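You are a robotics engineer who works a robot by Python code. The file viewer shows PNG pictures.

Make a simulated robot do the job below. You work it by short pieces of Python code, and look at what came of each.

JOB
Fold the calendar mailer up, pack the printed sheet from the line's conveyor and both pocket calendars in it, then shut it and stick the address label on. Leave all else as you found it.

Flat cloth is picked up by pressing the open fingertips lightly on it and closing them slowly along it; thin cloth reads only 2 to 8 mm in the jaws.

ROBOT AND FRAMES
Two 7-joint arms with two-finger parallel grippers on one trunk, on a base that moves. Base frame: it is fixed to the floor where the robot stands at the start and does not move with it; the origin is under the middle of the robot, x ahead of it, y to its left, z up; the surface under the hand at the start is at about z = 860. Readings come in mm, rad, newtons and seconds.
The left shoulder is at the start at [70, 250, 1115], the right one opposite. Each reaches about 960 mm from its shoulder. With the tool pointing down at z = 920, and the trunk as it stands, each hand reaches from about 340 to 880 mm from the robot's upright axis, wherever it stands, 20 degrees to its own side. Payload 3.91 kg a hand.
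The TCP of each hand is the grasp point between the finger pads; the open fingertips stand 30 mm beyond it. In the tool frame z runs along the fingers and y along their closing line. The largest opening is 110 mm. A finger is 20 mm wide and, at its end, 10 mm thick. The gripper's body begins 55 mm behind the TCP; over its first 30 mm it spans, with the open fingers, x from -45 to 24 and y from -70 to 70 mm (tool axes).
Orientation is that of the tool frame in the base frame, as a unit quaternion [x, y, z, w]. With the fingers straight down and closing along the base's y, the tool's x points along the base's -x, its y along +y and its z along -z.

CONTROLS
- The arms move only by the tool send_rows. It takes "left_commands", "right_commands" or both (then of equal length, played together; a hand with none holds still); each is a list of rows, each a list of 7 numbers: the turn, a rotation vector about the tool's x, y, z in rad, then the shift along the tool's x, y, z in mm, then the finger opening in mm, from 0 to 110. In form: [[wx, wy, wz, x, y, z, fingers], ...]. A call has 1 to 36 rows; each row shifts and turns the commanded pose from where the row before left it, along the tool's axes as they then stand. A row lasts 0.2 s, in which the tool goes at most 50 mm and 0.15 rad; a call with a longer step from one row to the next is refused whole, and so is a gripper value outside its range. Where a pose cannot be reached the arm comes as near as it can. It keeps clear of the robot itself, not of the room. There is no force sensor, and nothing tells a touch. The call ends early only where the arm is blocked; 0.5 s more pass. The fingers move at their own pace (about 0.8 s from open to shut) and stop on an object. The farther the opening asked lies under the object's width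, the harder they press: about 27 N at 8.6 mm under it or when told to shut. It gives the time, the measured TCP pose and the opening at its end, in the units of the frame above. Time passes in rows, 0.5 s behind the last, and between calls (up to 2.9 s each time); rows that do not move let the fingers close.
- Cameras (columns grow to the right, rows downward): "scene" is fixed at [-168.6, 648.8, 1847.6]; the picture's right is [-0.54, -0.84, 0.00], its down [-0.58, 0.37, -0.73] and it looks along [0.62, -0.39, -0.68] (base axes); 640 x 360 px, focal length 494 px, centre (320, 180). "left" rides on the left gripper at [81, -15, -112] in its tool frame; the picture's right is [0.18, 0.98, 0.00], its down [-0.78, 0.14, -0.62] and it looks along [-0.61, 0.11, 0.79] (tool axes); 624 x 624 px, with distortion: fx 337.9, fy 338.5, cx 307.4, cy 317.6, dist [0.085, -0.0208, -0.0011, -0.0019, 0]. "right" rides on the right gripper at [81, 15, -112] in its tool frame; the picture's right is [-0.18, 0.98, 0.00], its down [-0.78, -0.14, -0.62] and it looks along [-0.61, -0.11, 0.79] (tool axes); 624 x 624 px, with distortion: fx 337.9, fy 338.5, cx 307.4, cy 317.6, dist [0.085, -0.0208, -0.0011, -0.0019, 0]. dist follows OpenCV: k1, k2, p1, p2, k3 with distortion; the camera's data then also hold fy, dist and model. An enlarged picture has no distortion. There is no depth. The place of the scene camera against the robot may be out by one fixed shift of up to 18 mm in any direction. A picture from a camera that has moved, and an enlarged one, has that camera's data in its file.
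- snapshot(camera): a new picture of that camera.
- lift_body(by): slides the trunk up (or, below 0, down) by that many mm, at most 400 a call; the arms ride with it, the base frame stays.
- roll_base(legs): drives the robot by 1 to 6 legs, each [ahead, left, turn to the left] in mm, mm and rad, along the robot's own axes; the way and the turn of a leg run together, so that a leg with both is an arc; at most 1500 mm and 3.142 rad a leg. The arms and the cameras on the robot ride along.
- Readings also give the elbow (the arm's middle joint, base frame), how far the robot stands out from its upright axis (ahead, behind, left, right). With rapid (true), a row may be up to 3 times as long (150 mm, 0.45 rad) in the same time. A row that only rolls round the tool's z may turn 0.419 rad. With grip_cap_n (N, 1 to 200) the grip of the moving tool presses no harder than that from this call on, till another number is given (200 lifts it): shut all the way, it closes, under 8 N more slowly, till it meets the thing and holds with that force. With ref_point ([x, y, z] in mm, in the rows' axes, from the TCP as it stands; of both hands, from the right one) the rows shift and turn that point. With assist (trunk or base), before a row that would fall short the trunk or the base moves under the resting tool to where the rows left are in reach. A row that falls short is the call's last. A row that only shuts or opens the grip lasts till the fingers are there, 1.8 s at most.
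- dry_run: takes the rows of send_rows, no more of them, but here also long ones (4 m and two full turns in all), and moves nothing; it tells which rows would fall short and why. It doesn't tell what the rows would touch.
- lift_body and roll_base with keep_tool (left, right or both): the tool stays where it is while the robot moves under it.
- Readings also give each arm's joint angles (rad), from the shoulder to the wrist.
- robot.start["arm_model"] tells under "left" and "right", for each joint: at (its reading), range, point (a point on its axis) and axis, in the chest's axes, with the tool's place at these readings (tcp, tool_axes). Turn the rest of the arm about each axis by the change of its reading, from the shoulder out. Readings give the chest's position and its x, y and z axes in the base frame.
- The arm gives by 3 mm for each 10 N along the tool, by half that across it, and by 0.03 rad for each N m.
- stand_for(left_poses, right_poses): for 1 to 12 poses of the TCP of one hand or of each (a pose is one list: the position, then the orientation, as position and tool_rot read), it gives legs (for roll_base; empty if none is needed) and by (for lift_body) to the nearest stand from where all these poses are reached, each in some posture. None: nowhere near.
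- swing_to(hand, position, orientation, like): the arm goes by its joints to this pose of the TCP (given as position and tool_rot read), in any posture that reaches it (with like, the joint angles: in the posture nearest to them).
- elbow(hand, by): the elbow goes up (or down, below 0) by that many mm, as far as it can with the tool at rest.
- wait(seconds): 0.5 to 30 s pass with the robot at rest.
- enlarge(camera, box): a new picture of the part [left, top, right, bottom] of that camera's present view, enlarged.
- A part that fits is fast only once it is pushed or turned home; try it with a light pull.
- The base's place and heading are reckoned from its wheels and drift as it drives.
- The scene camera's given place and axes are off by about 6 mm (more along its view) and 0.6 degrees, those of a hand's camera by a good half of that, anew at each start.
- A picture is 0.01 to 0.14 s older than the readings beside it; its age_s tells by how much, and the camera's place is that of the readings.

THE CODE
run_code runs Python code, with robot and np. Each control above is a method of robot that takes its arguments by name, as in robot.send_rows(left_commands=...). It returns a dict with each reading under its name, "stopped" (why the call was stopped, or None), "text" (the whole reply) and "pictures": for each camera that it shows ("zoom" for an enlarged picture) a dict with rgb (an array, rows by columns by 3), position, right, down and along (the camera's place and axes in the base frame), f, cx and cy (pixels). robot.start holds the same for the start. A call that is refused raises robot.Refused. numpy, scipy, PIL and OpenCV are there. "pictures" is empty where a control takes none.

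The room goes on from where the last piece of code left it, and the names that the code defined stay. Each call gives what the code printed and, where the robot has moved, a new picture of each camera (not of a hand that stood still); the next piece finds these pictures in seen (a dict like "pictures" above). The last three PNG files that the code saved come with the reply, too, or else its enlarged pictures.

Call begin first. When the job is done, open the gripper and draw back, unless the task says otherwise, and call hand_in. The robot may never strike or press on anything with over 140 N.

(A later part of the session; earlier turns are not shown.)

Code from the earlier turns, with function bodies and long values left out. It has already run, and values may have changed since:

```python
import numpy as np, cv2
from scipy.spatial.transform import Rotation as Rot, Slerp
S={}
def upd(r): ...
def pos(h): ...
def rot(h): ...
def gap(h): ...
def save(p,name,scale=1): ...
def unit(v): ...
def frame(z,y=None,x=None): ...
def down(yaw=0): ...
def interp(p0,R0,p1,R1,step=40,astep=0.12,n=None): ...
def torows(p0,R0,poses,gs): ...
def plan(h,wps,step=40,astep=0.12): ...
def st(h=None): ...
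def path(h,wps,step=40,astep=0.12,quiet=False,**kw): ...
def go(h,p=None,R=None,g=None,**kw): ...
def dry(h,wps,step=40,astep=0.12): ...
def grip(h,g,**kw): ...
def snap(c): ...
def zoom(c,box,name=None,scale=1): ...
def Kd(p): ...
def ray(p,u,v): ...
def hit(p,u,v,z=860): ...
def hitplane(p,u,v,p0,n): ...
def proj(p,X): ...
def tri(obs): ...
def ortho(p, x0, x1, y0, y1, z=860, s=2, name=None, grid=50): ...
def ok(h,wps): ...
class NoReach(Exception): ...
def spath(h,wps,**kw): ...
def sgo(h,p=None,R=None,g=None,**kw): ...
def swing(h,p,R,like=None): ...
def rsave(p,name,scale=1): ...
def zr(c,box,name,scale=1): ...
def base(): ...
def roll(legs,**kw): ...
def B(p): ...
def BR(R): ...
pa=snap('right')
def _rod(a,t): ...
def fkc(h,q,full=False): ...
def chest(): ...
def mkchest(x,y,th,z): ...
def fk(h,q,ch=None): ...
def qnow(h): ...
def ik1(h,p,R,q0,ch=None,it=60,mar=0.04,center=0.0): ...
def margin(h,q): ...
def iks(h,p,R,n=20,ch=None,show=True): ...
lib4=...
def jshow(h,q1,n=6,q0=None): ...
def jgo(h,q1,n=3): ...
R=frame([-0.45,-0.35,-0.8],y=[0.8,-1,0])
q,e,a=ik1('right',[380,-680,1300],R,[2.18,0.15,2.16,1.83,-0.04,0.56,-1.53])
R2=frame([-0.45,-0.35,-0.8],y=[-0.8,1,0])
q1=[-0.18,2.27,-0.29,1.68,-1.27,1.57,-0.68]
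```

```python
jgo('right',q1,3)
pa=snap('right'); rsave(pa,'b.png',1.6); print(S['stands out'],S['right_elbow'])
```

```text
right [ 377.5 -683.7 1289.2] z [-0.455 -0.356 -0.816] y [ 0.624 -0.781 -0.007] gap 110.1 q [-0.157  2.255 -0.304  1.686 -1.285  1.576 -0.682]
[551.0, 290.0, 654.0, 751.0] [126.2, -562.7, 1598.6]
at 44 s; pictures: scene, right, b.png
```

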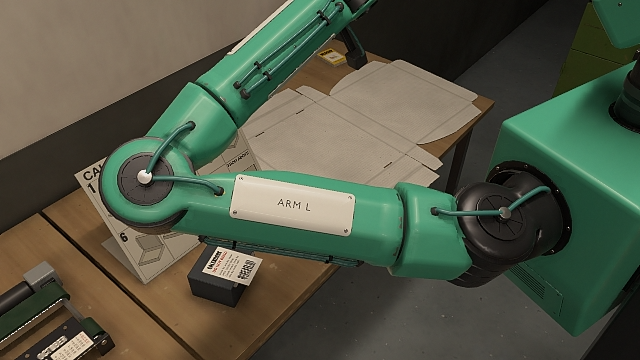

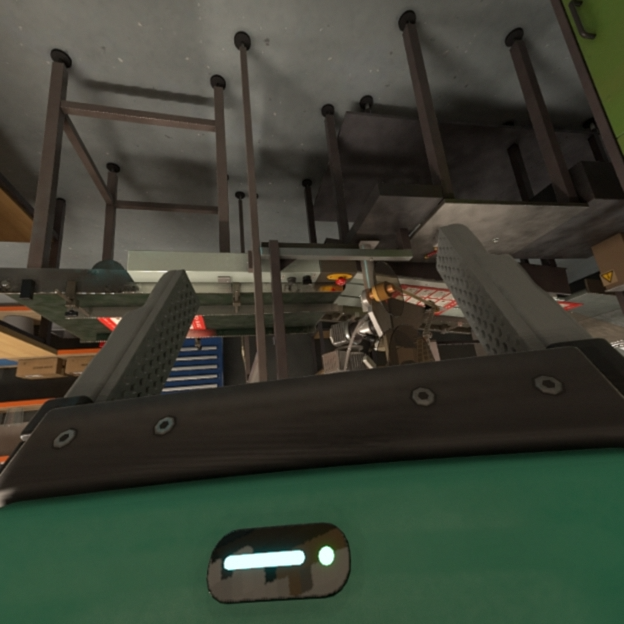

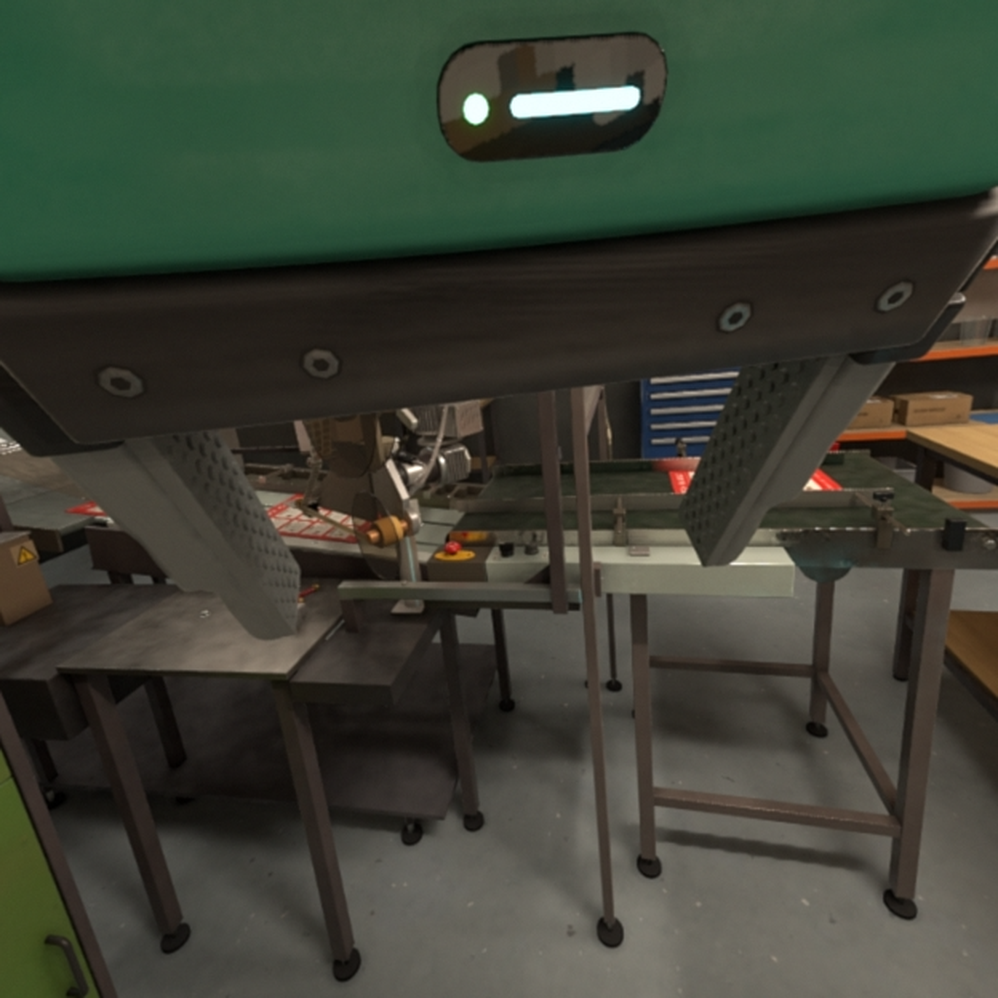

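```python
pR2=pa
for n,uv in dict(f1=(61,58),f2=(218,81),f3=(113,168),pole=(241,40),f5=(407,20),f6=(514,38),f7=(328,110),pole2=(239,194)).items():
    print(n,hit(pR2,*uv,z=10))
R=frame([-0.62,-0.22,-0.75],y=[0.35,-1,0])
sgo('right',[380,-700,1420],R); st('right')
pR3=snap('right'); rsave(pR3,'b.png',1.6)
```

```text
f1 [-701.472 -442.412   10.   ]
f2 [-532.037 -942.741   10.   ]
f3 [-1205.983  -607.201    10.   ]
pole [-353.026 -975.153   10.   ]
f5 [  -39.359 -1472.856    10.   ]
f6 [   93.83  -1896.416    10.   ]
f7 [ -447.545 -1408.556    10.   ]
pole2 [-1138.652 -1232.258    10.   ]
right at [ 379.9 -699.4 1417.8] err [-0.1  0.6 -2.2] aerr 0.005 gap 110.1 t 45.8
right [ 379.9 -699.4 1417.8] z [-0.622 -0.217 -0.752] y [ 0.327 -0.945  0.001] gap 110.1 q [-0.232  2.384 -0.26   1.374 -1.094  1.888 -0.681]
at 46 s; pictures: scene, right, b.png
```

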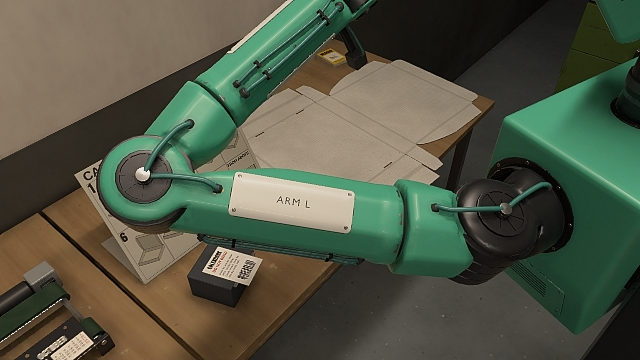

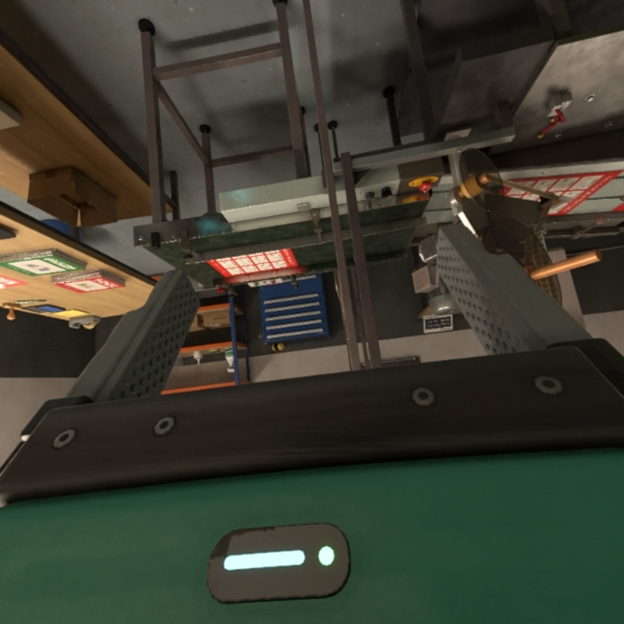

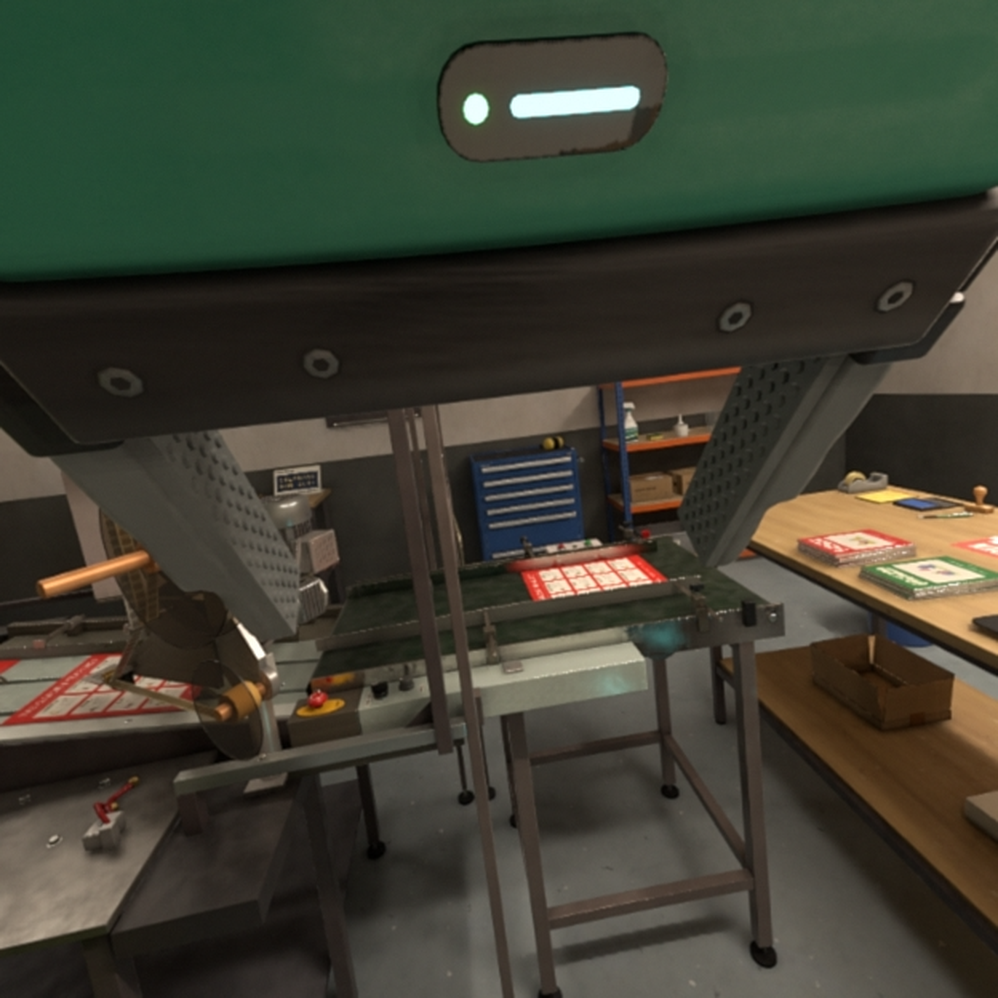

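```python
zr('right',[170,200,340,330],'a.png',1.6)
zr('right',[0,200,140,340],'b.png',1.6)
ortho(pR3,-1800,200,-1600,600,z=900,s=0.5,name='c.png',grid=200)
```

```text
at 46 s; pictures: a.png, b.png, c.png
```

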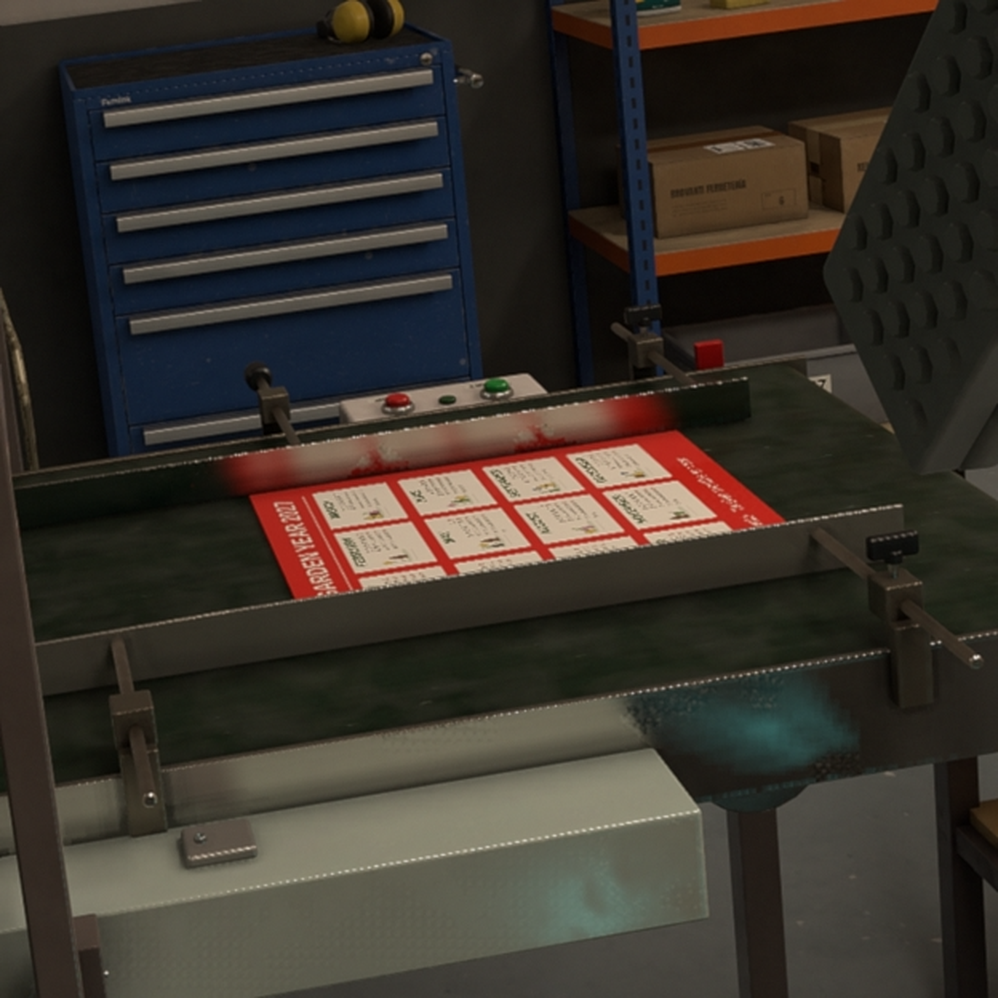

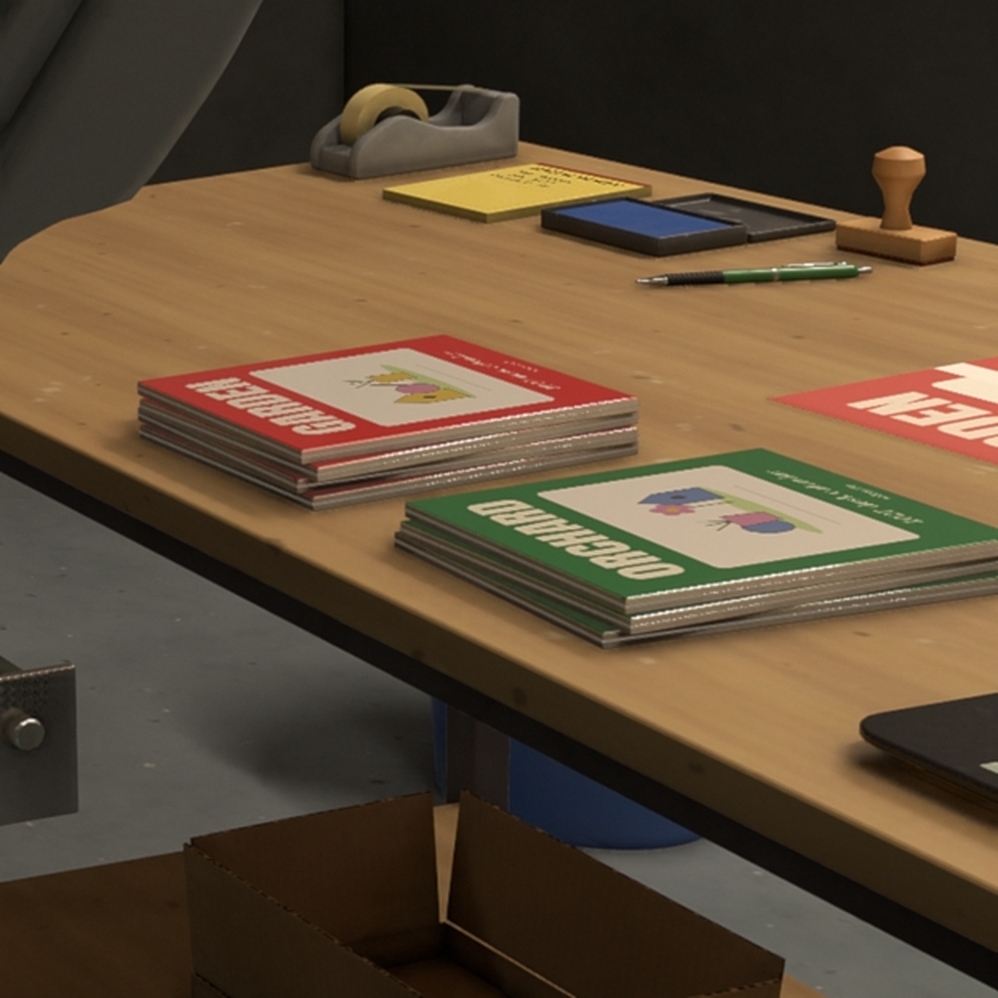

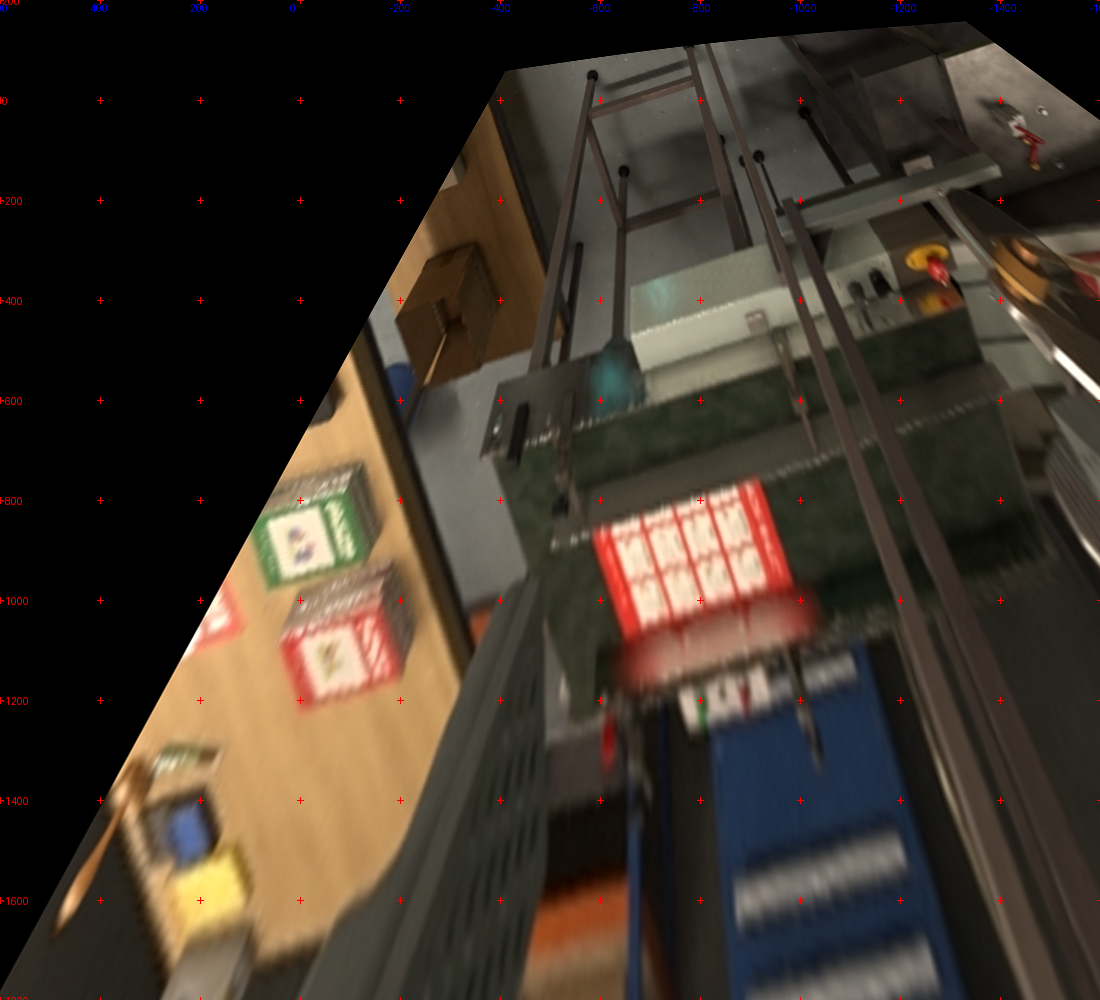

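```python
R=frame([-0.55,0.1,-0.82],y=[-0.2,-1,0])
sol=iks('left',[300,700,1380],R,n=30); print(qnow('left'))
best=min(sol,key=lambda q:np.abs(q-qnow('left')).sum()); print(best); jshow('left',best)
```

```text
[ 2.1   0.11  1.63  1.57  0.45  1.35 -1.73] m 0.51 elbow [ 410.  311. 1564.] wrist [ 405.  681. 1537.]
[ 1.58  0.21  1.12  1.57 -2.14 -1.73  0.99] m 0.27 elbow [ 456.  351. 1377.] wrist [ 405.  681. 1537.]
[ 0.02  2.36 -0.5   1.57  2.11 -1.76  2.59] m 0.21 elbow [  80.  538. 1641.] wrist [ 405.  681. 1537.]
[ 0.01  2.37 -0.51  1.57 -1.02  1.75 -0.56] m 0.20 elbow [  83.  534. 1645.] wrist [ 405.  681. 1537.]
[ 1.925  1.023 -1.285  2.248  1.283 -1.62   1.175]
[ 0.019  2.356 -0.504  1.567  2.11  -1.761  2.594]
0 tcp [ 516.  247. 1449.] z [ 0.75  0.01 -0.66] elbow [ 276.  581. 1449.] wrist [ 373.  246. 1574.]
1 tcp [ 522.  362. 1350.] z [ 0.48  0.03 -0.88] elbow [ 212.  623. 1379.] wrist [ 430.  357. 1517.]
2 tcp [ 476.  475. 1267.] z [ 0.19  0.01 -0.98] elbow [ 126.  645. 1359.] wrist [ 441.  474. 1453.]
3 tcp [ 398.  576. 1226.] z [-0.07 -0.02 -1.  ] elbow [  48.  648. 1394.] wrist [ 412.  579. 1416.]
4 tcp [ 320.  653. 1242.] z [-0.27 -0.02 -0.96] elbow [   5.  630. 1470.] wrist [ 372.  657. 1425.]
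5 tcp [ 280.  697. 1305.] z [-0.43  0.02 -0.9 ] elbow [  15.  593. 1562.] wrist [ 361.  694. 1476.]
6 tcp [ 300.  700. 1380.] z [-0.55  0.1  -0.83] elbow [  80.  538. 1641.] wrist [ 405.  681. 1537.]
at 46 s; pictures: none, as the robot has not moved
```

```python
jgo('left',best,3)
pL3=snap('left'); rsave(pL3,'b.png',1.6)
ortho(pL3,-1800,200,-600,1600,z=900,s=0.5,name='c.png',grid=200)
```

```text
left [ 298.1  698.2 1372.1] z [-0.556  0.103 -0.825] y [-0.188 -0.982  0.004] gap 109.8 q [ 0.049  2.353 -0.508  1.583  2.096 -1.772  2.608]
at 52 s; pictures: scene, left, b.png, c.png
```

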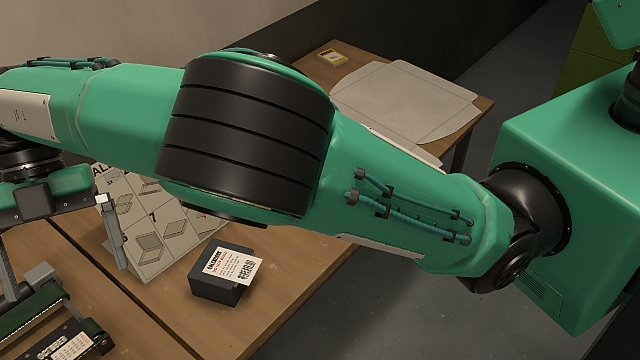

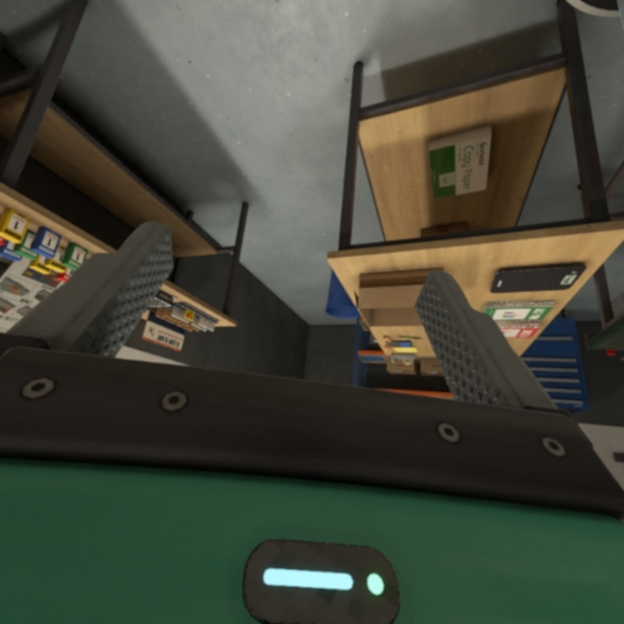

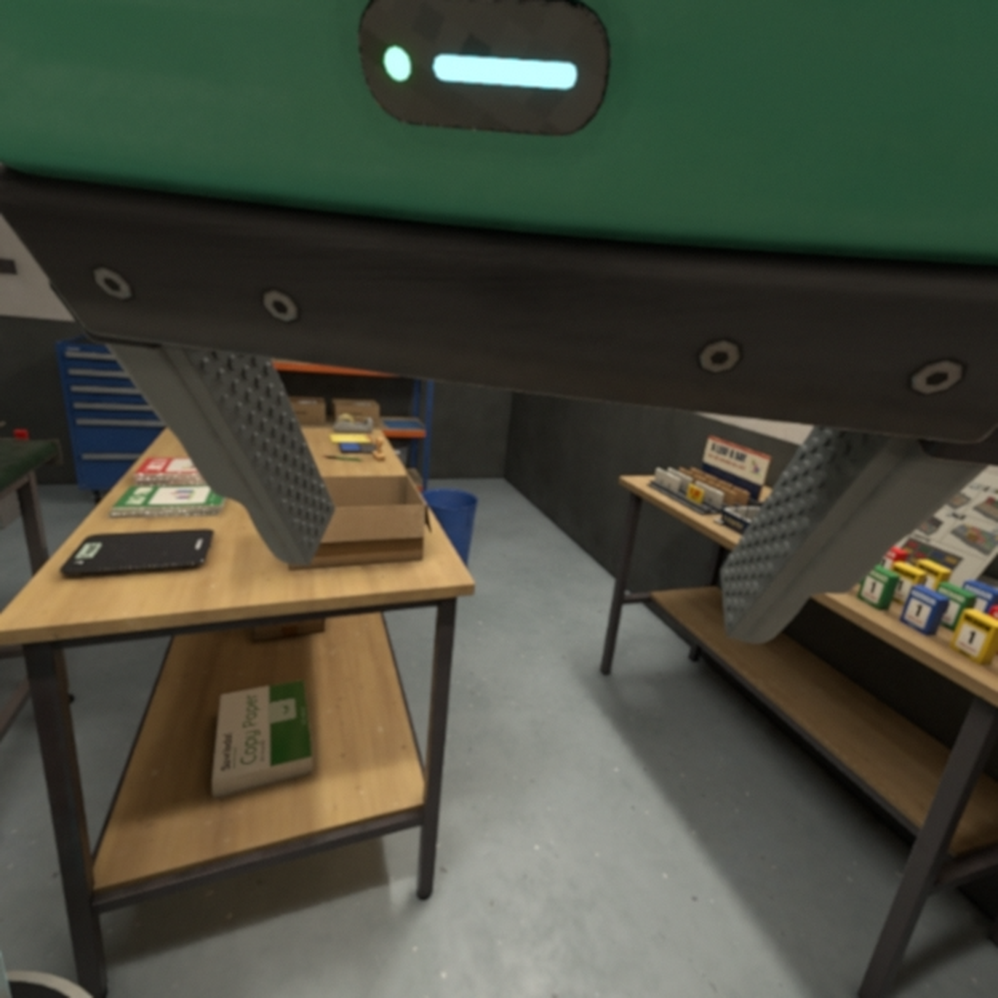

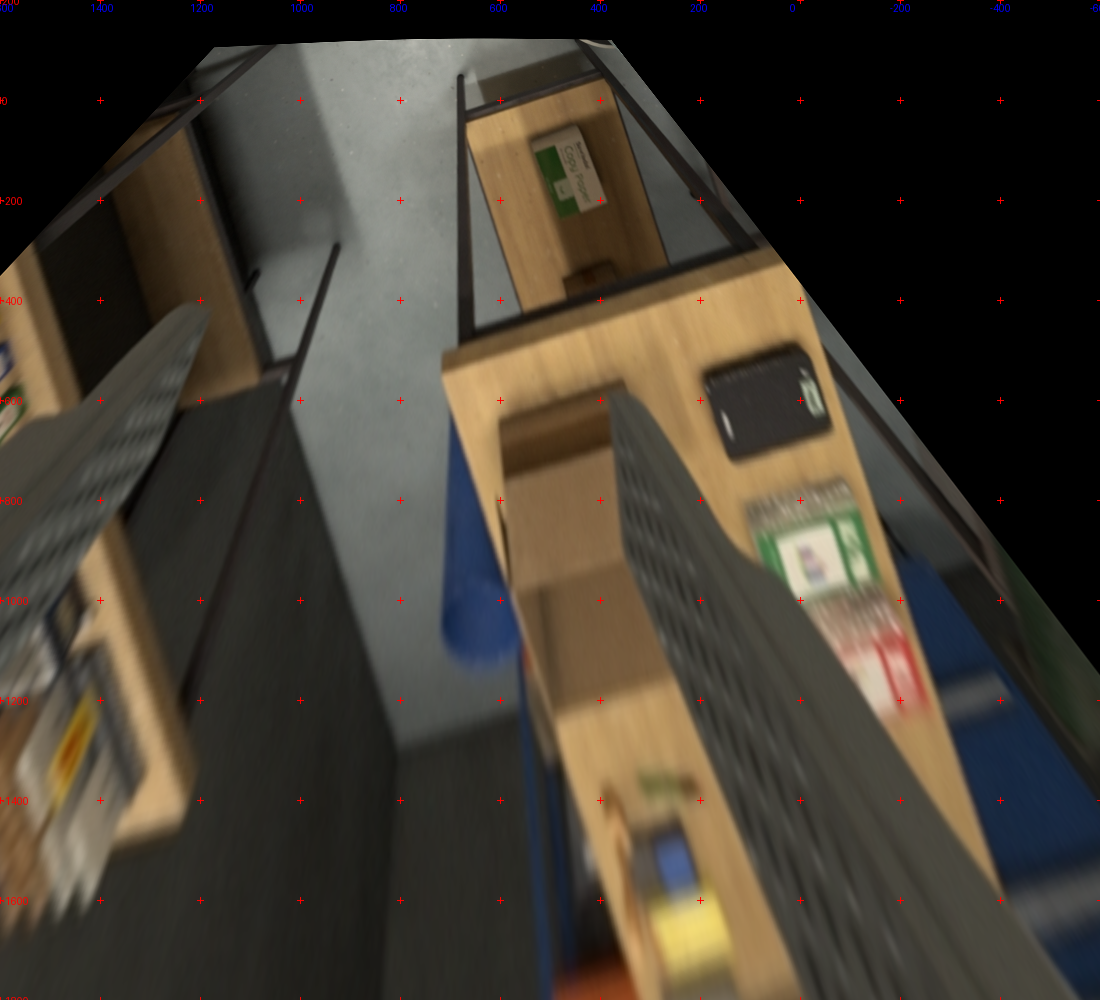

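```python
zr('left',[330,240,520,400],'a.png',1.4)
zr('left',[0,180,250,360],'b.png',1.4)
jgo('left',[1.6,0.9,-1.2,1.8,1.6,-1.7,1.0],3)
jgo('right',[1.6,0.9,-1.2,1.8,-1.6,1.7,-1.6],3)
```

```text
left [ 592.4  262.1 1328.1] z [ 0.214 -0.144 -0.966] y [-0.083  0.983 -0.165] gap 109.8 q [ 1.585  0.899 -1.168  1.815  1.595 -1.721  1.012]
right [ 602.6 -269.7 1334.4] z [ 0.258  0.116 -0.959] y [0.572 0.781 0.248] gap 110.1 q [ 1.56   0.906 -1.148  1.822 -1.614  1.719 -1.592]
at 65 s; pictures: scene, right, left, a.png, b.png
```

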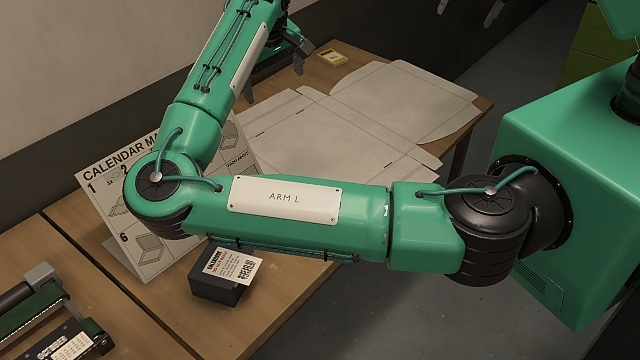

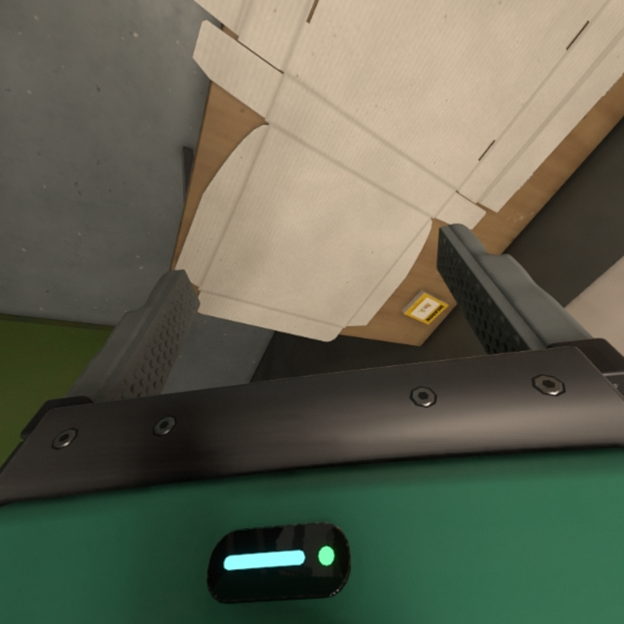

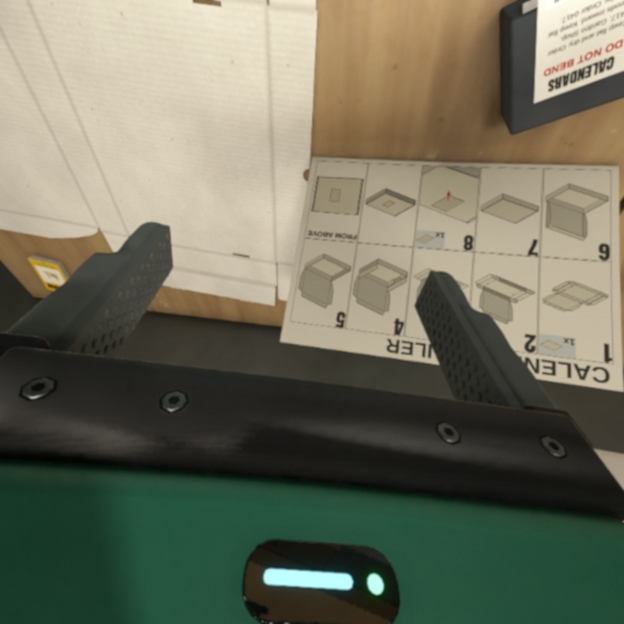

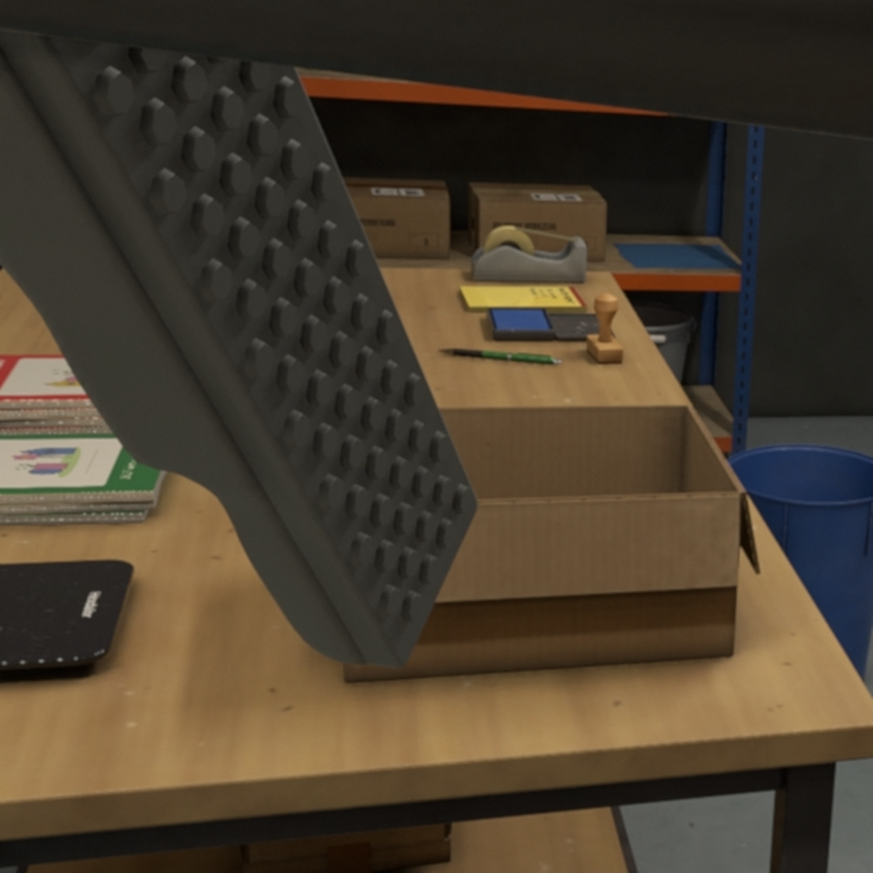

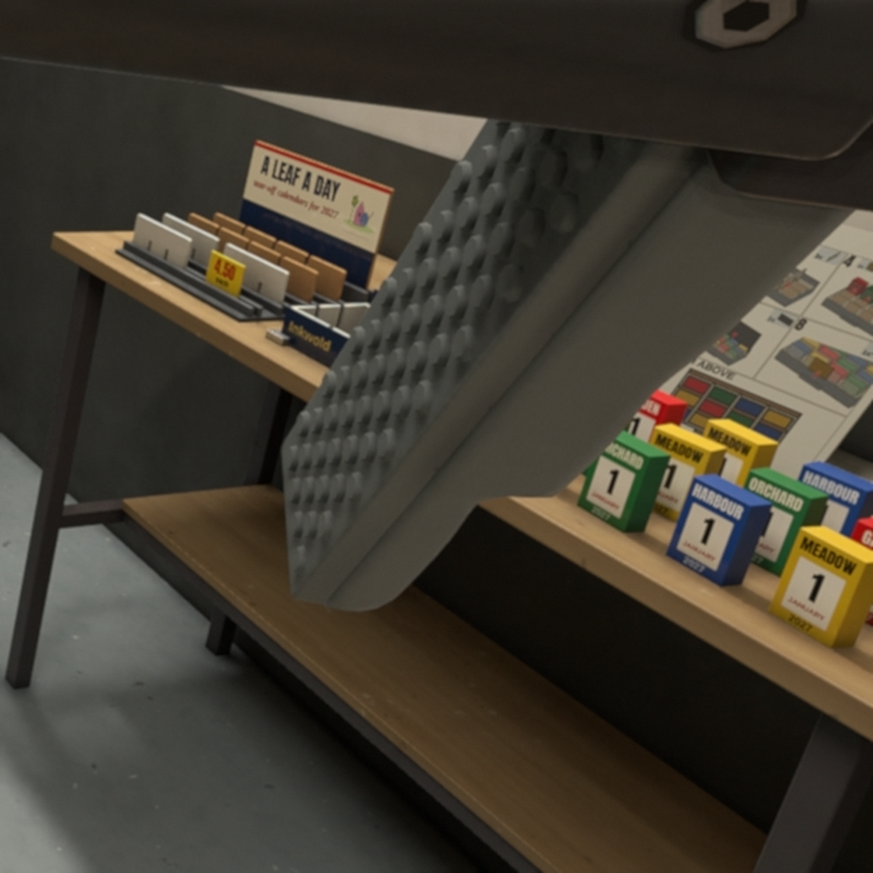

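```python
roll([[0,0,0.32],[100,0,0]])
st()
R=BR(frame([0.0,0.25,-0.95],y=[-1,0,0]))
p=B([880,-150,1230]); print(p)
sgo('right',p,R); st('right')
pa=snap('right'); rsave(pa,'a.png',1.5)
```

```text
base [95.2  29.8   0.32] t 68.1
left [ 577.8  467.4 1328.8] z [ 0.248 -0.071 -0.966] y [-0.386  0.908 -0.166] gap 109.8 q [ 1.567  0.909 -1.173  1.833  1.585 -1.703  1.016]
right [ 753.   -33.8 1334.1] z [ 0.208  0.188 -0.96 ] y [0.301 0.922 0.246] gap 110.1 q [ 1.56   0.908 -1.148  1.824 -1.614  1.719 -1.59 ]
[ 977.712  164.233 1230.   ]
DRY: right hand would fall short: row 1 (row 1: joint 7 at its end (1 is at the shoulder); short by 150.0 mm and 1.047 rad; no clear posture reaches the last pose from here; it does with the base 100.0 mm ahead and 0.0 to the left; it does with the tool turned by [0.157, -0.489, -0.14] rad about the base axes; with assist the robot looks for a place from which the rows are in reach)
Traceback (most recent call last):
  File "code25", line 6, in <module>
    sgo('right',p,R); st('right')
    ~~~^^^^^^^^^^^^^
NoReach
at 68 s; pictures: scene, right, left
```

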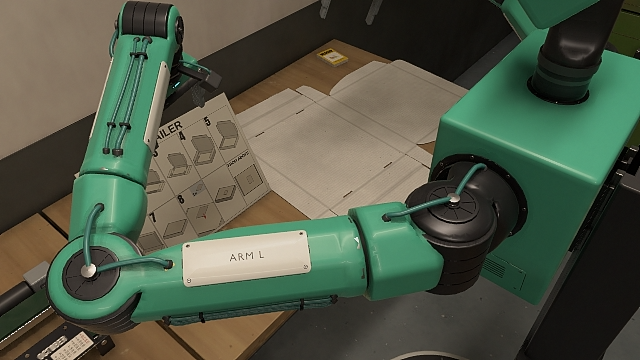

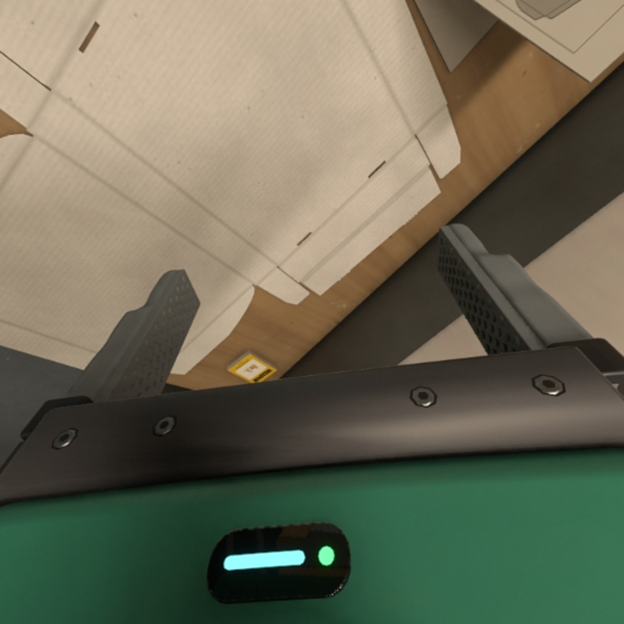

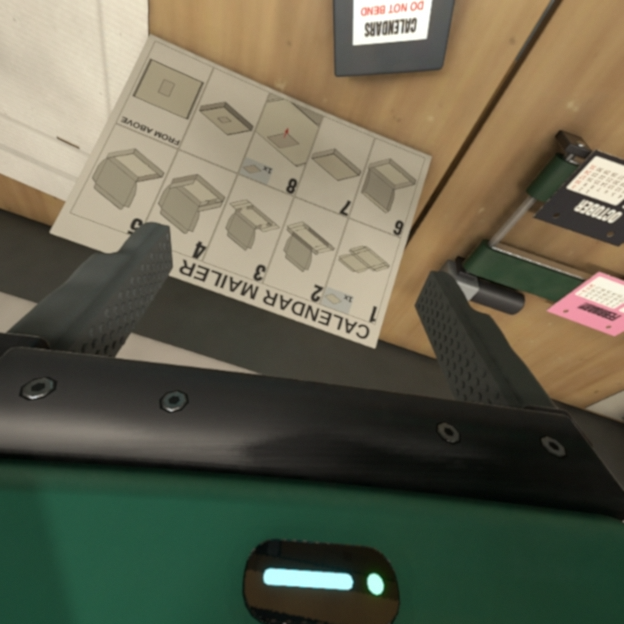

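```python
R=BR(frame([0.1,-0.1,-0.95],y=[0.6,0.8,0]))
p=B([850,480,1330]); print(p)
sgo('left',p,R); st('left')
pa=snap('left'); rsave(pa,'a.png',1.5)
```

```text
[ 751.058  752.815 1330.   ]
DRY: left hand would fall short: row 1 (row 1: the arm is stretched; short by 43.0 mm and 0.105 rad; no clear posture reaches the last pose from here; it does with the base 200.0 mm ahead and 0.0 to the left; it does with the tool turned by [0.227, -0.471, 0.07] rad about the base axes; with assist the robot looks for a place from which the rows are in reach)
Traceback (most recent call last):
  File "code26", line 4, in <module>
    sgo('left',p,R); st('left')
    ~~~^^^^^^^^^^^^
NoReach
at 68 s; pictures: scene
```

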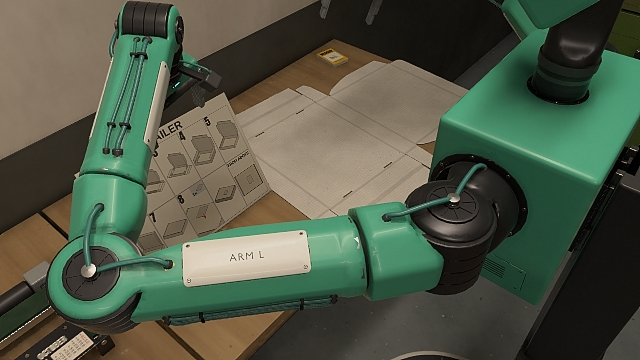

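```python
R=BR(frame([0.2,0.0,-0.95],y=[-0.95,0.3,0]))
p=B([830,200,1330]); print(p)
sgo('right',B([600,-300,1330]),BR(down(0)))
if ok('left',[(p,R)]):
    go('left',p,R); st('left')
    pa=snap('left'); rsave(pa,'a.png',1.5)
```

```text
[ 820.152  480.737 1330.   ]
right at [ 760.1  -66.3 1330.6] err [ 0.989 -0.069  0.6  ] aerr 0.006 gap 110.1 t 69.8
left at [ 820.8  481.  1331. ] err [0.648 0.263 1.   ] aerr 0.004 gap 109.8 t 72.4
left [ 820.8  481.  1331. ] z [ 0.192  0.064 -0.979] y [-0.981 -0.004 -0.193] gap 109.8 q [ 1.682  0.269 -1.283  0.738  1.314 -1.676  1.702]
at 72 s; pictures: scene, right, left, a.png
```

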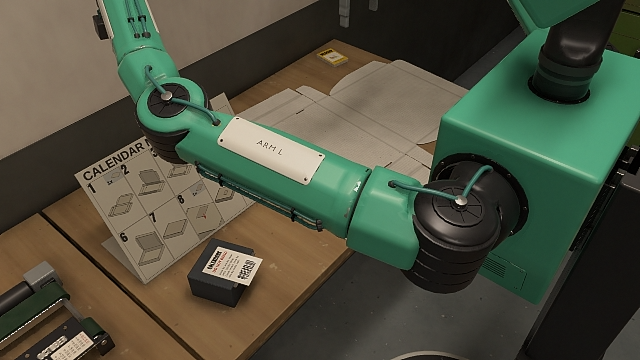

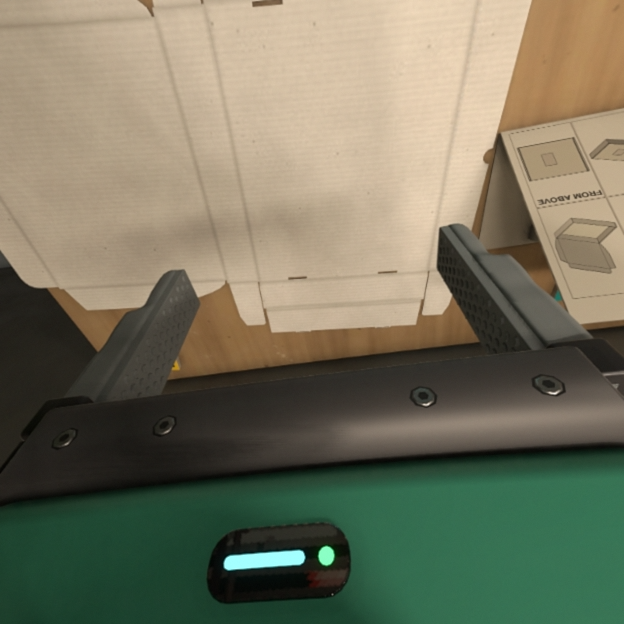

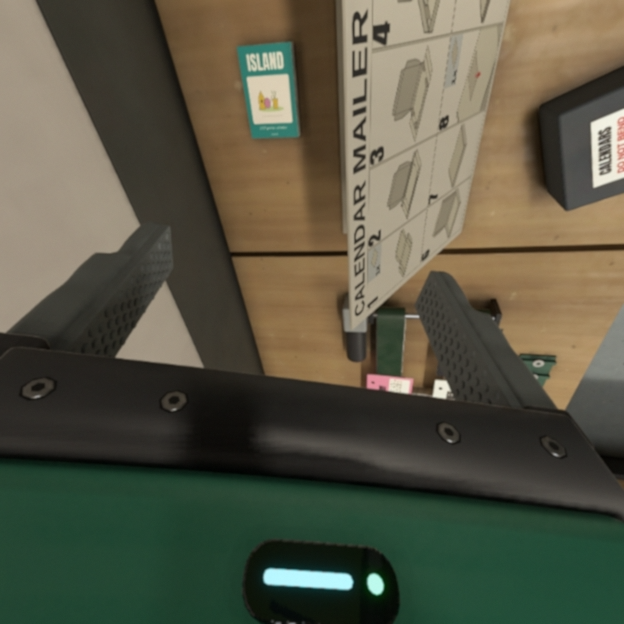

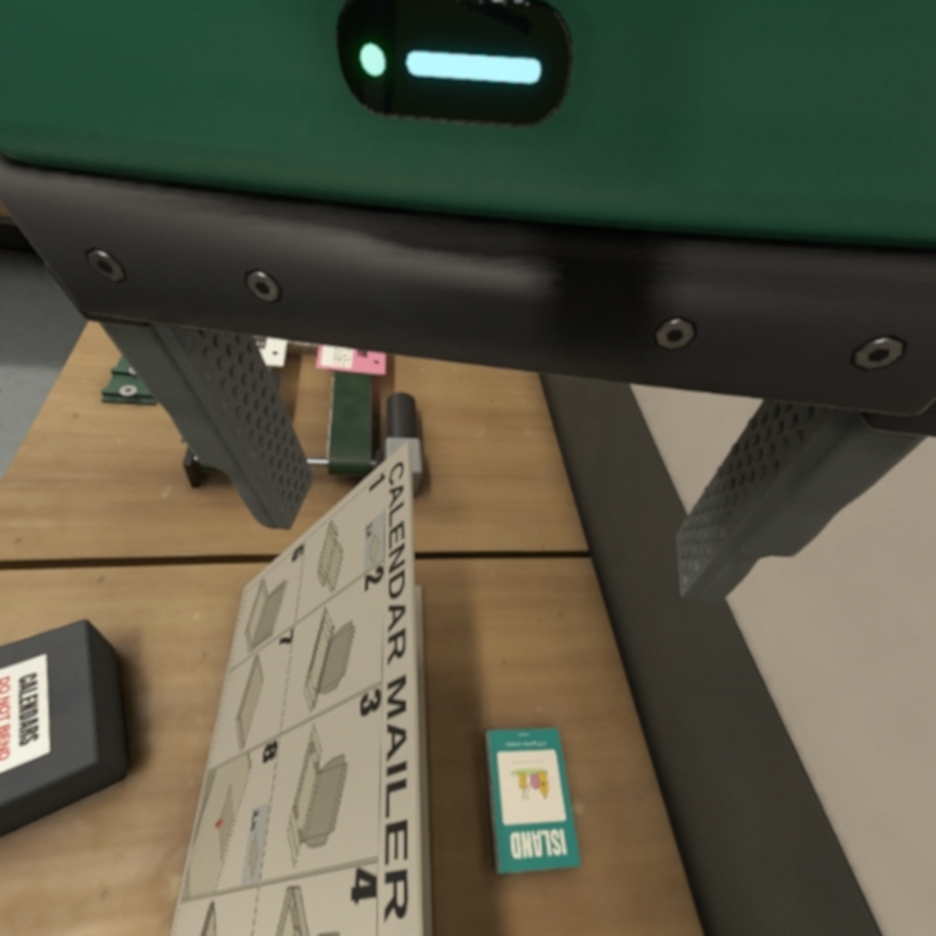

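```python
lib5=r'''
TH=0.3227
RW=Rot.from_euler('z',TH)
def W(p): return RW.apply(np.array(p,float))
def Wi(p): return RW.inv().apply(np.array(p,float))
def WR(R): return RW*R
def wpic(p):
    q=dict(p)
    for k in ('position','right','down','along'): q[k]=Wi(p[k])
    return q
def wsnap(c): return wpic(snap(c))
def wst():
    for k in ['left','right']:
        print(k,Wi(pos(k)),'z',Wi(rot(k).apply([0,0,1])),'y',Wi(rot(k).apply([0,1,0])),'gap',gap(k),'q',np.array(S[k+'_joint angles']))
    b=base(); print('base',Wi([b[0],b[1],0])[:2],b[2]-TH,'chest z',S['chest position'][2])
'''
open('lib5.py','w').write(lib5); exec(lib5)
pI=wpic(pa)
for uv in [(238,46),(292,41),(300,136),(252,139)]: print('island',hit(pI,*uv,z=875))
sgo('left',W([600,450,1330]),WR(down(0)))
V={}
sgo('right',W([560,-330,1400]),WR(frame([-0.1,0,-1],y=[0,1,0])))
V['r1']=wsnap('right')
ortho(V['r1'],400,1300,-900,200,z=863,s=1.2,name='a.png')
wst()
```

```text
island [1106.25   107.124  875.   ]
island [1032.069  111.236  875.   ]
island [1037.881  216.996  875.   ]
island [1114.818  214.346  875.   ]
left at [ 423.4  617.2 1326.8] err [-2.922  0.151 -3.2  ] aerr 0.008 gap 109.8 t 75.9
right at [ 633.5 -134.5 1400. ] err [-2.247  0.874  0.   ] aerr 0.006 gap 110.1 t 77.2
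left [ 594.653  452.369 1328.2  ] z [ 0.006 -0.001 -1.   ] y [ 0.005  1.    -0.001] gap 109.8 q [ 1.655  1.302 -1.265  1.873  1.709 -1.925  0.595]
right [ 558.147 -328.458 1400.   ] z [-0.093 -0.001 -0.996] y [-0.001  1.    -0.001] gap 110.1 q [ 2.079  1.091 -1.578  1.946 -1.098  1.944 -2.199]
base [99.515 -1.96 ] -0.00269999999999998 chest z 1370.0
at 77 s; pictures: scene, right, left, a.png
```

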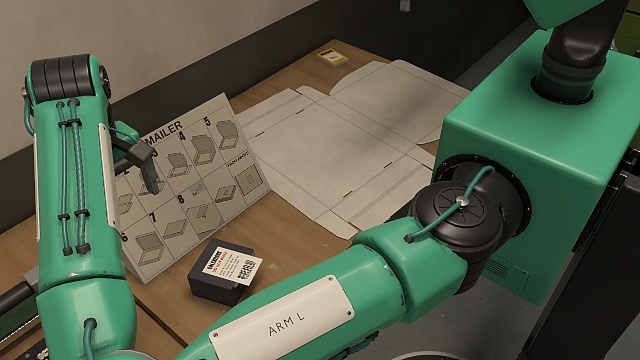

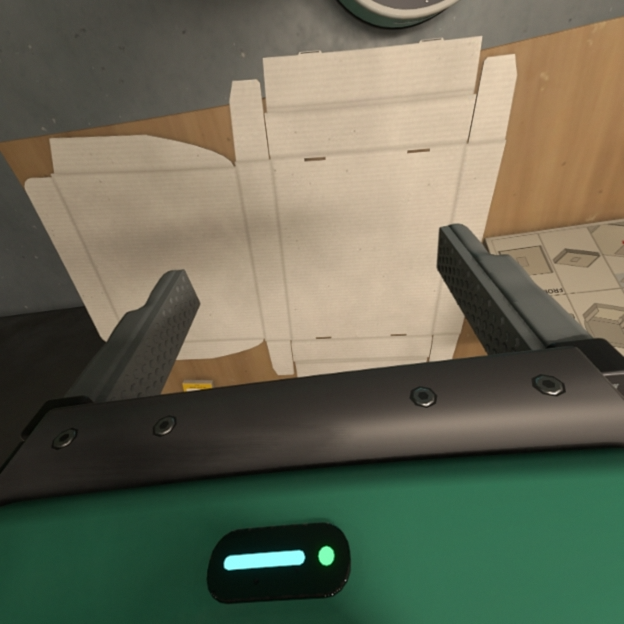

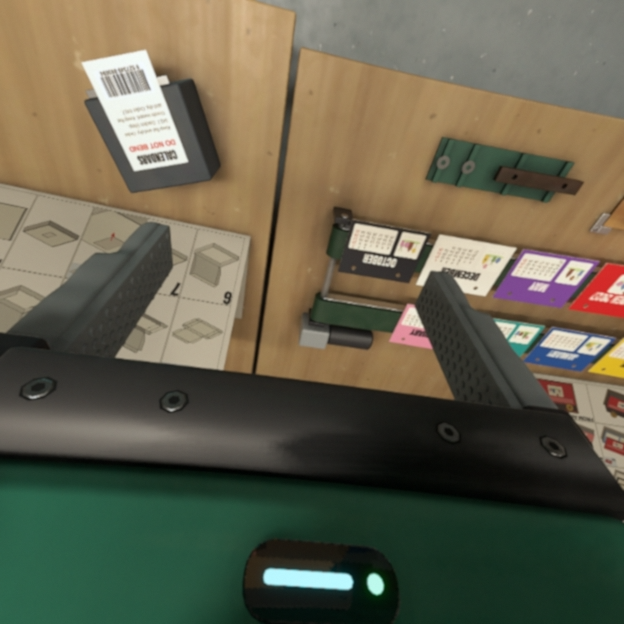

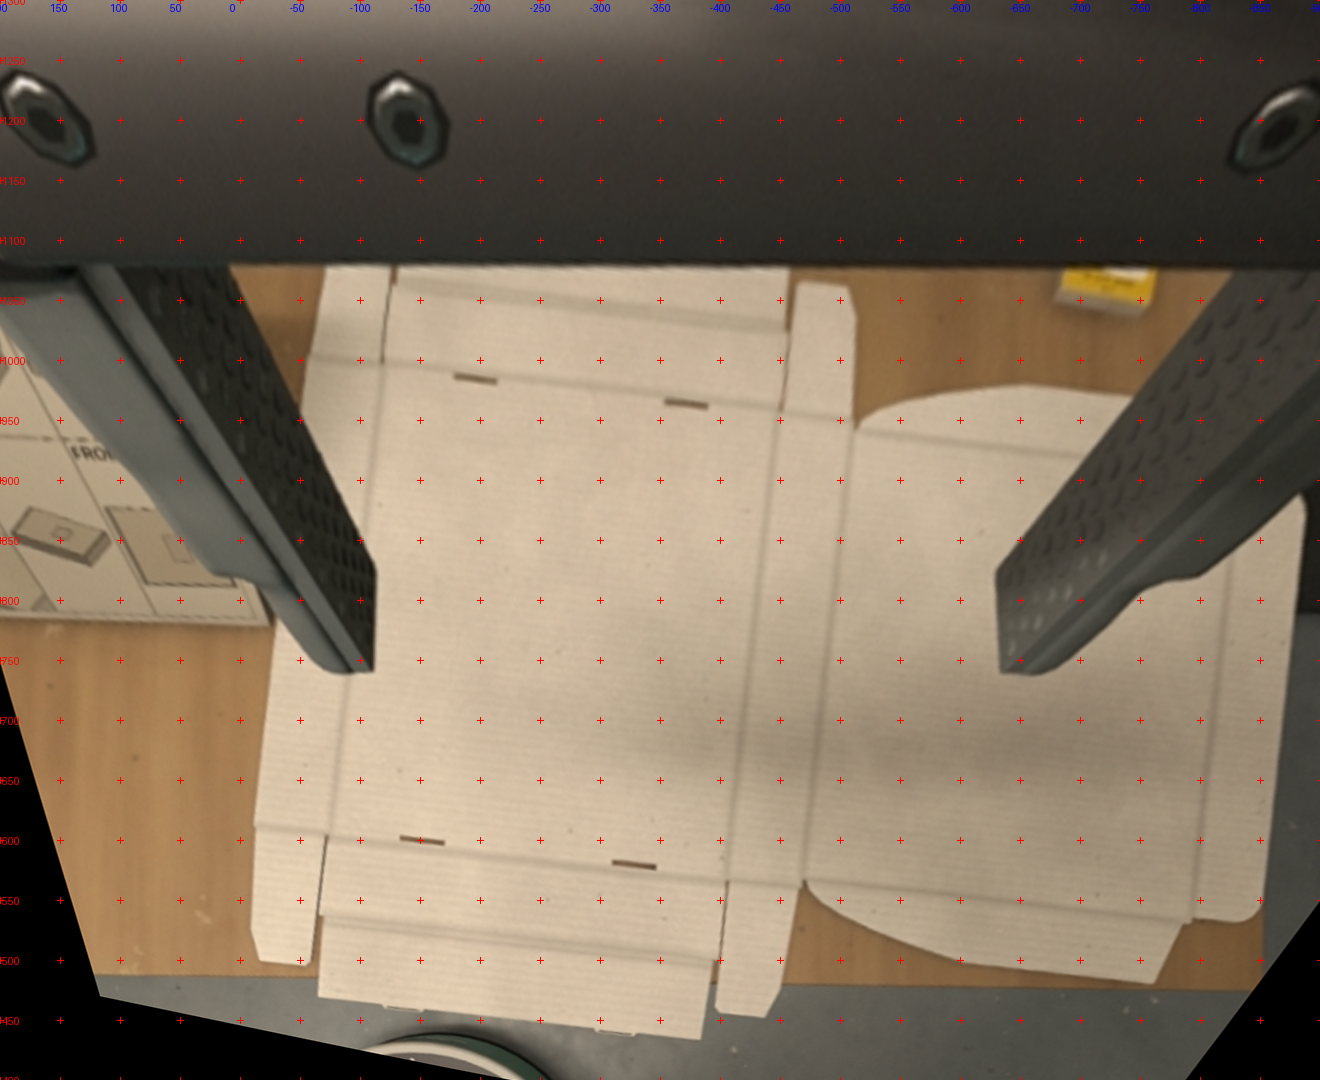

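```python
upd(robot.lift_body(by=-150))
sgo('right',W([500,-260,1120]),WR(frame([0.0,0,-1],y=[0,1,0])))
V['r2']=wsnap('right')
ortho(V['r2'],400,750,-520,30,z=863,s=2.2,name='a.png')
rsave(V['r2'],'b.png',1.5)
wst()
```

```text
right at [ 558.6  -90.2 1119.2] err [ 1.955 -2.185 -0.8  ] aerr 0.004 gap 110.1 t 81.4
left [ 597.31   452.429 1176.2  ] z [ 0.006  0.001 -1.   ] y [0.005 1.    0.001] gap 109.8 q [ 1.641  1.293 -1.234  1.866  1.709 -1.943  0.597]
right [ 501.162 -262.692 1119.2  ] z [-0.002 -0.002 -1.   ] y [-0.003  1.    -0.002] gap 110.1 q [ 1.941  1.121 -1.665  2.33  -1.292  1.635 -1.934]
base [99.515 -1.96 ] -0.00269999999999998 chest z 1212.7
at 81 s; pictures: scene, right, left, a.png, b.png
```

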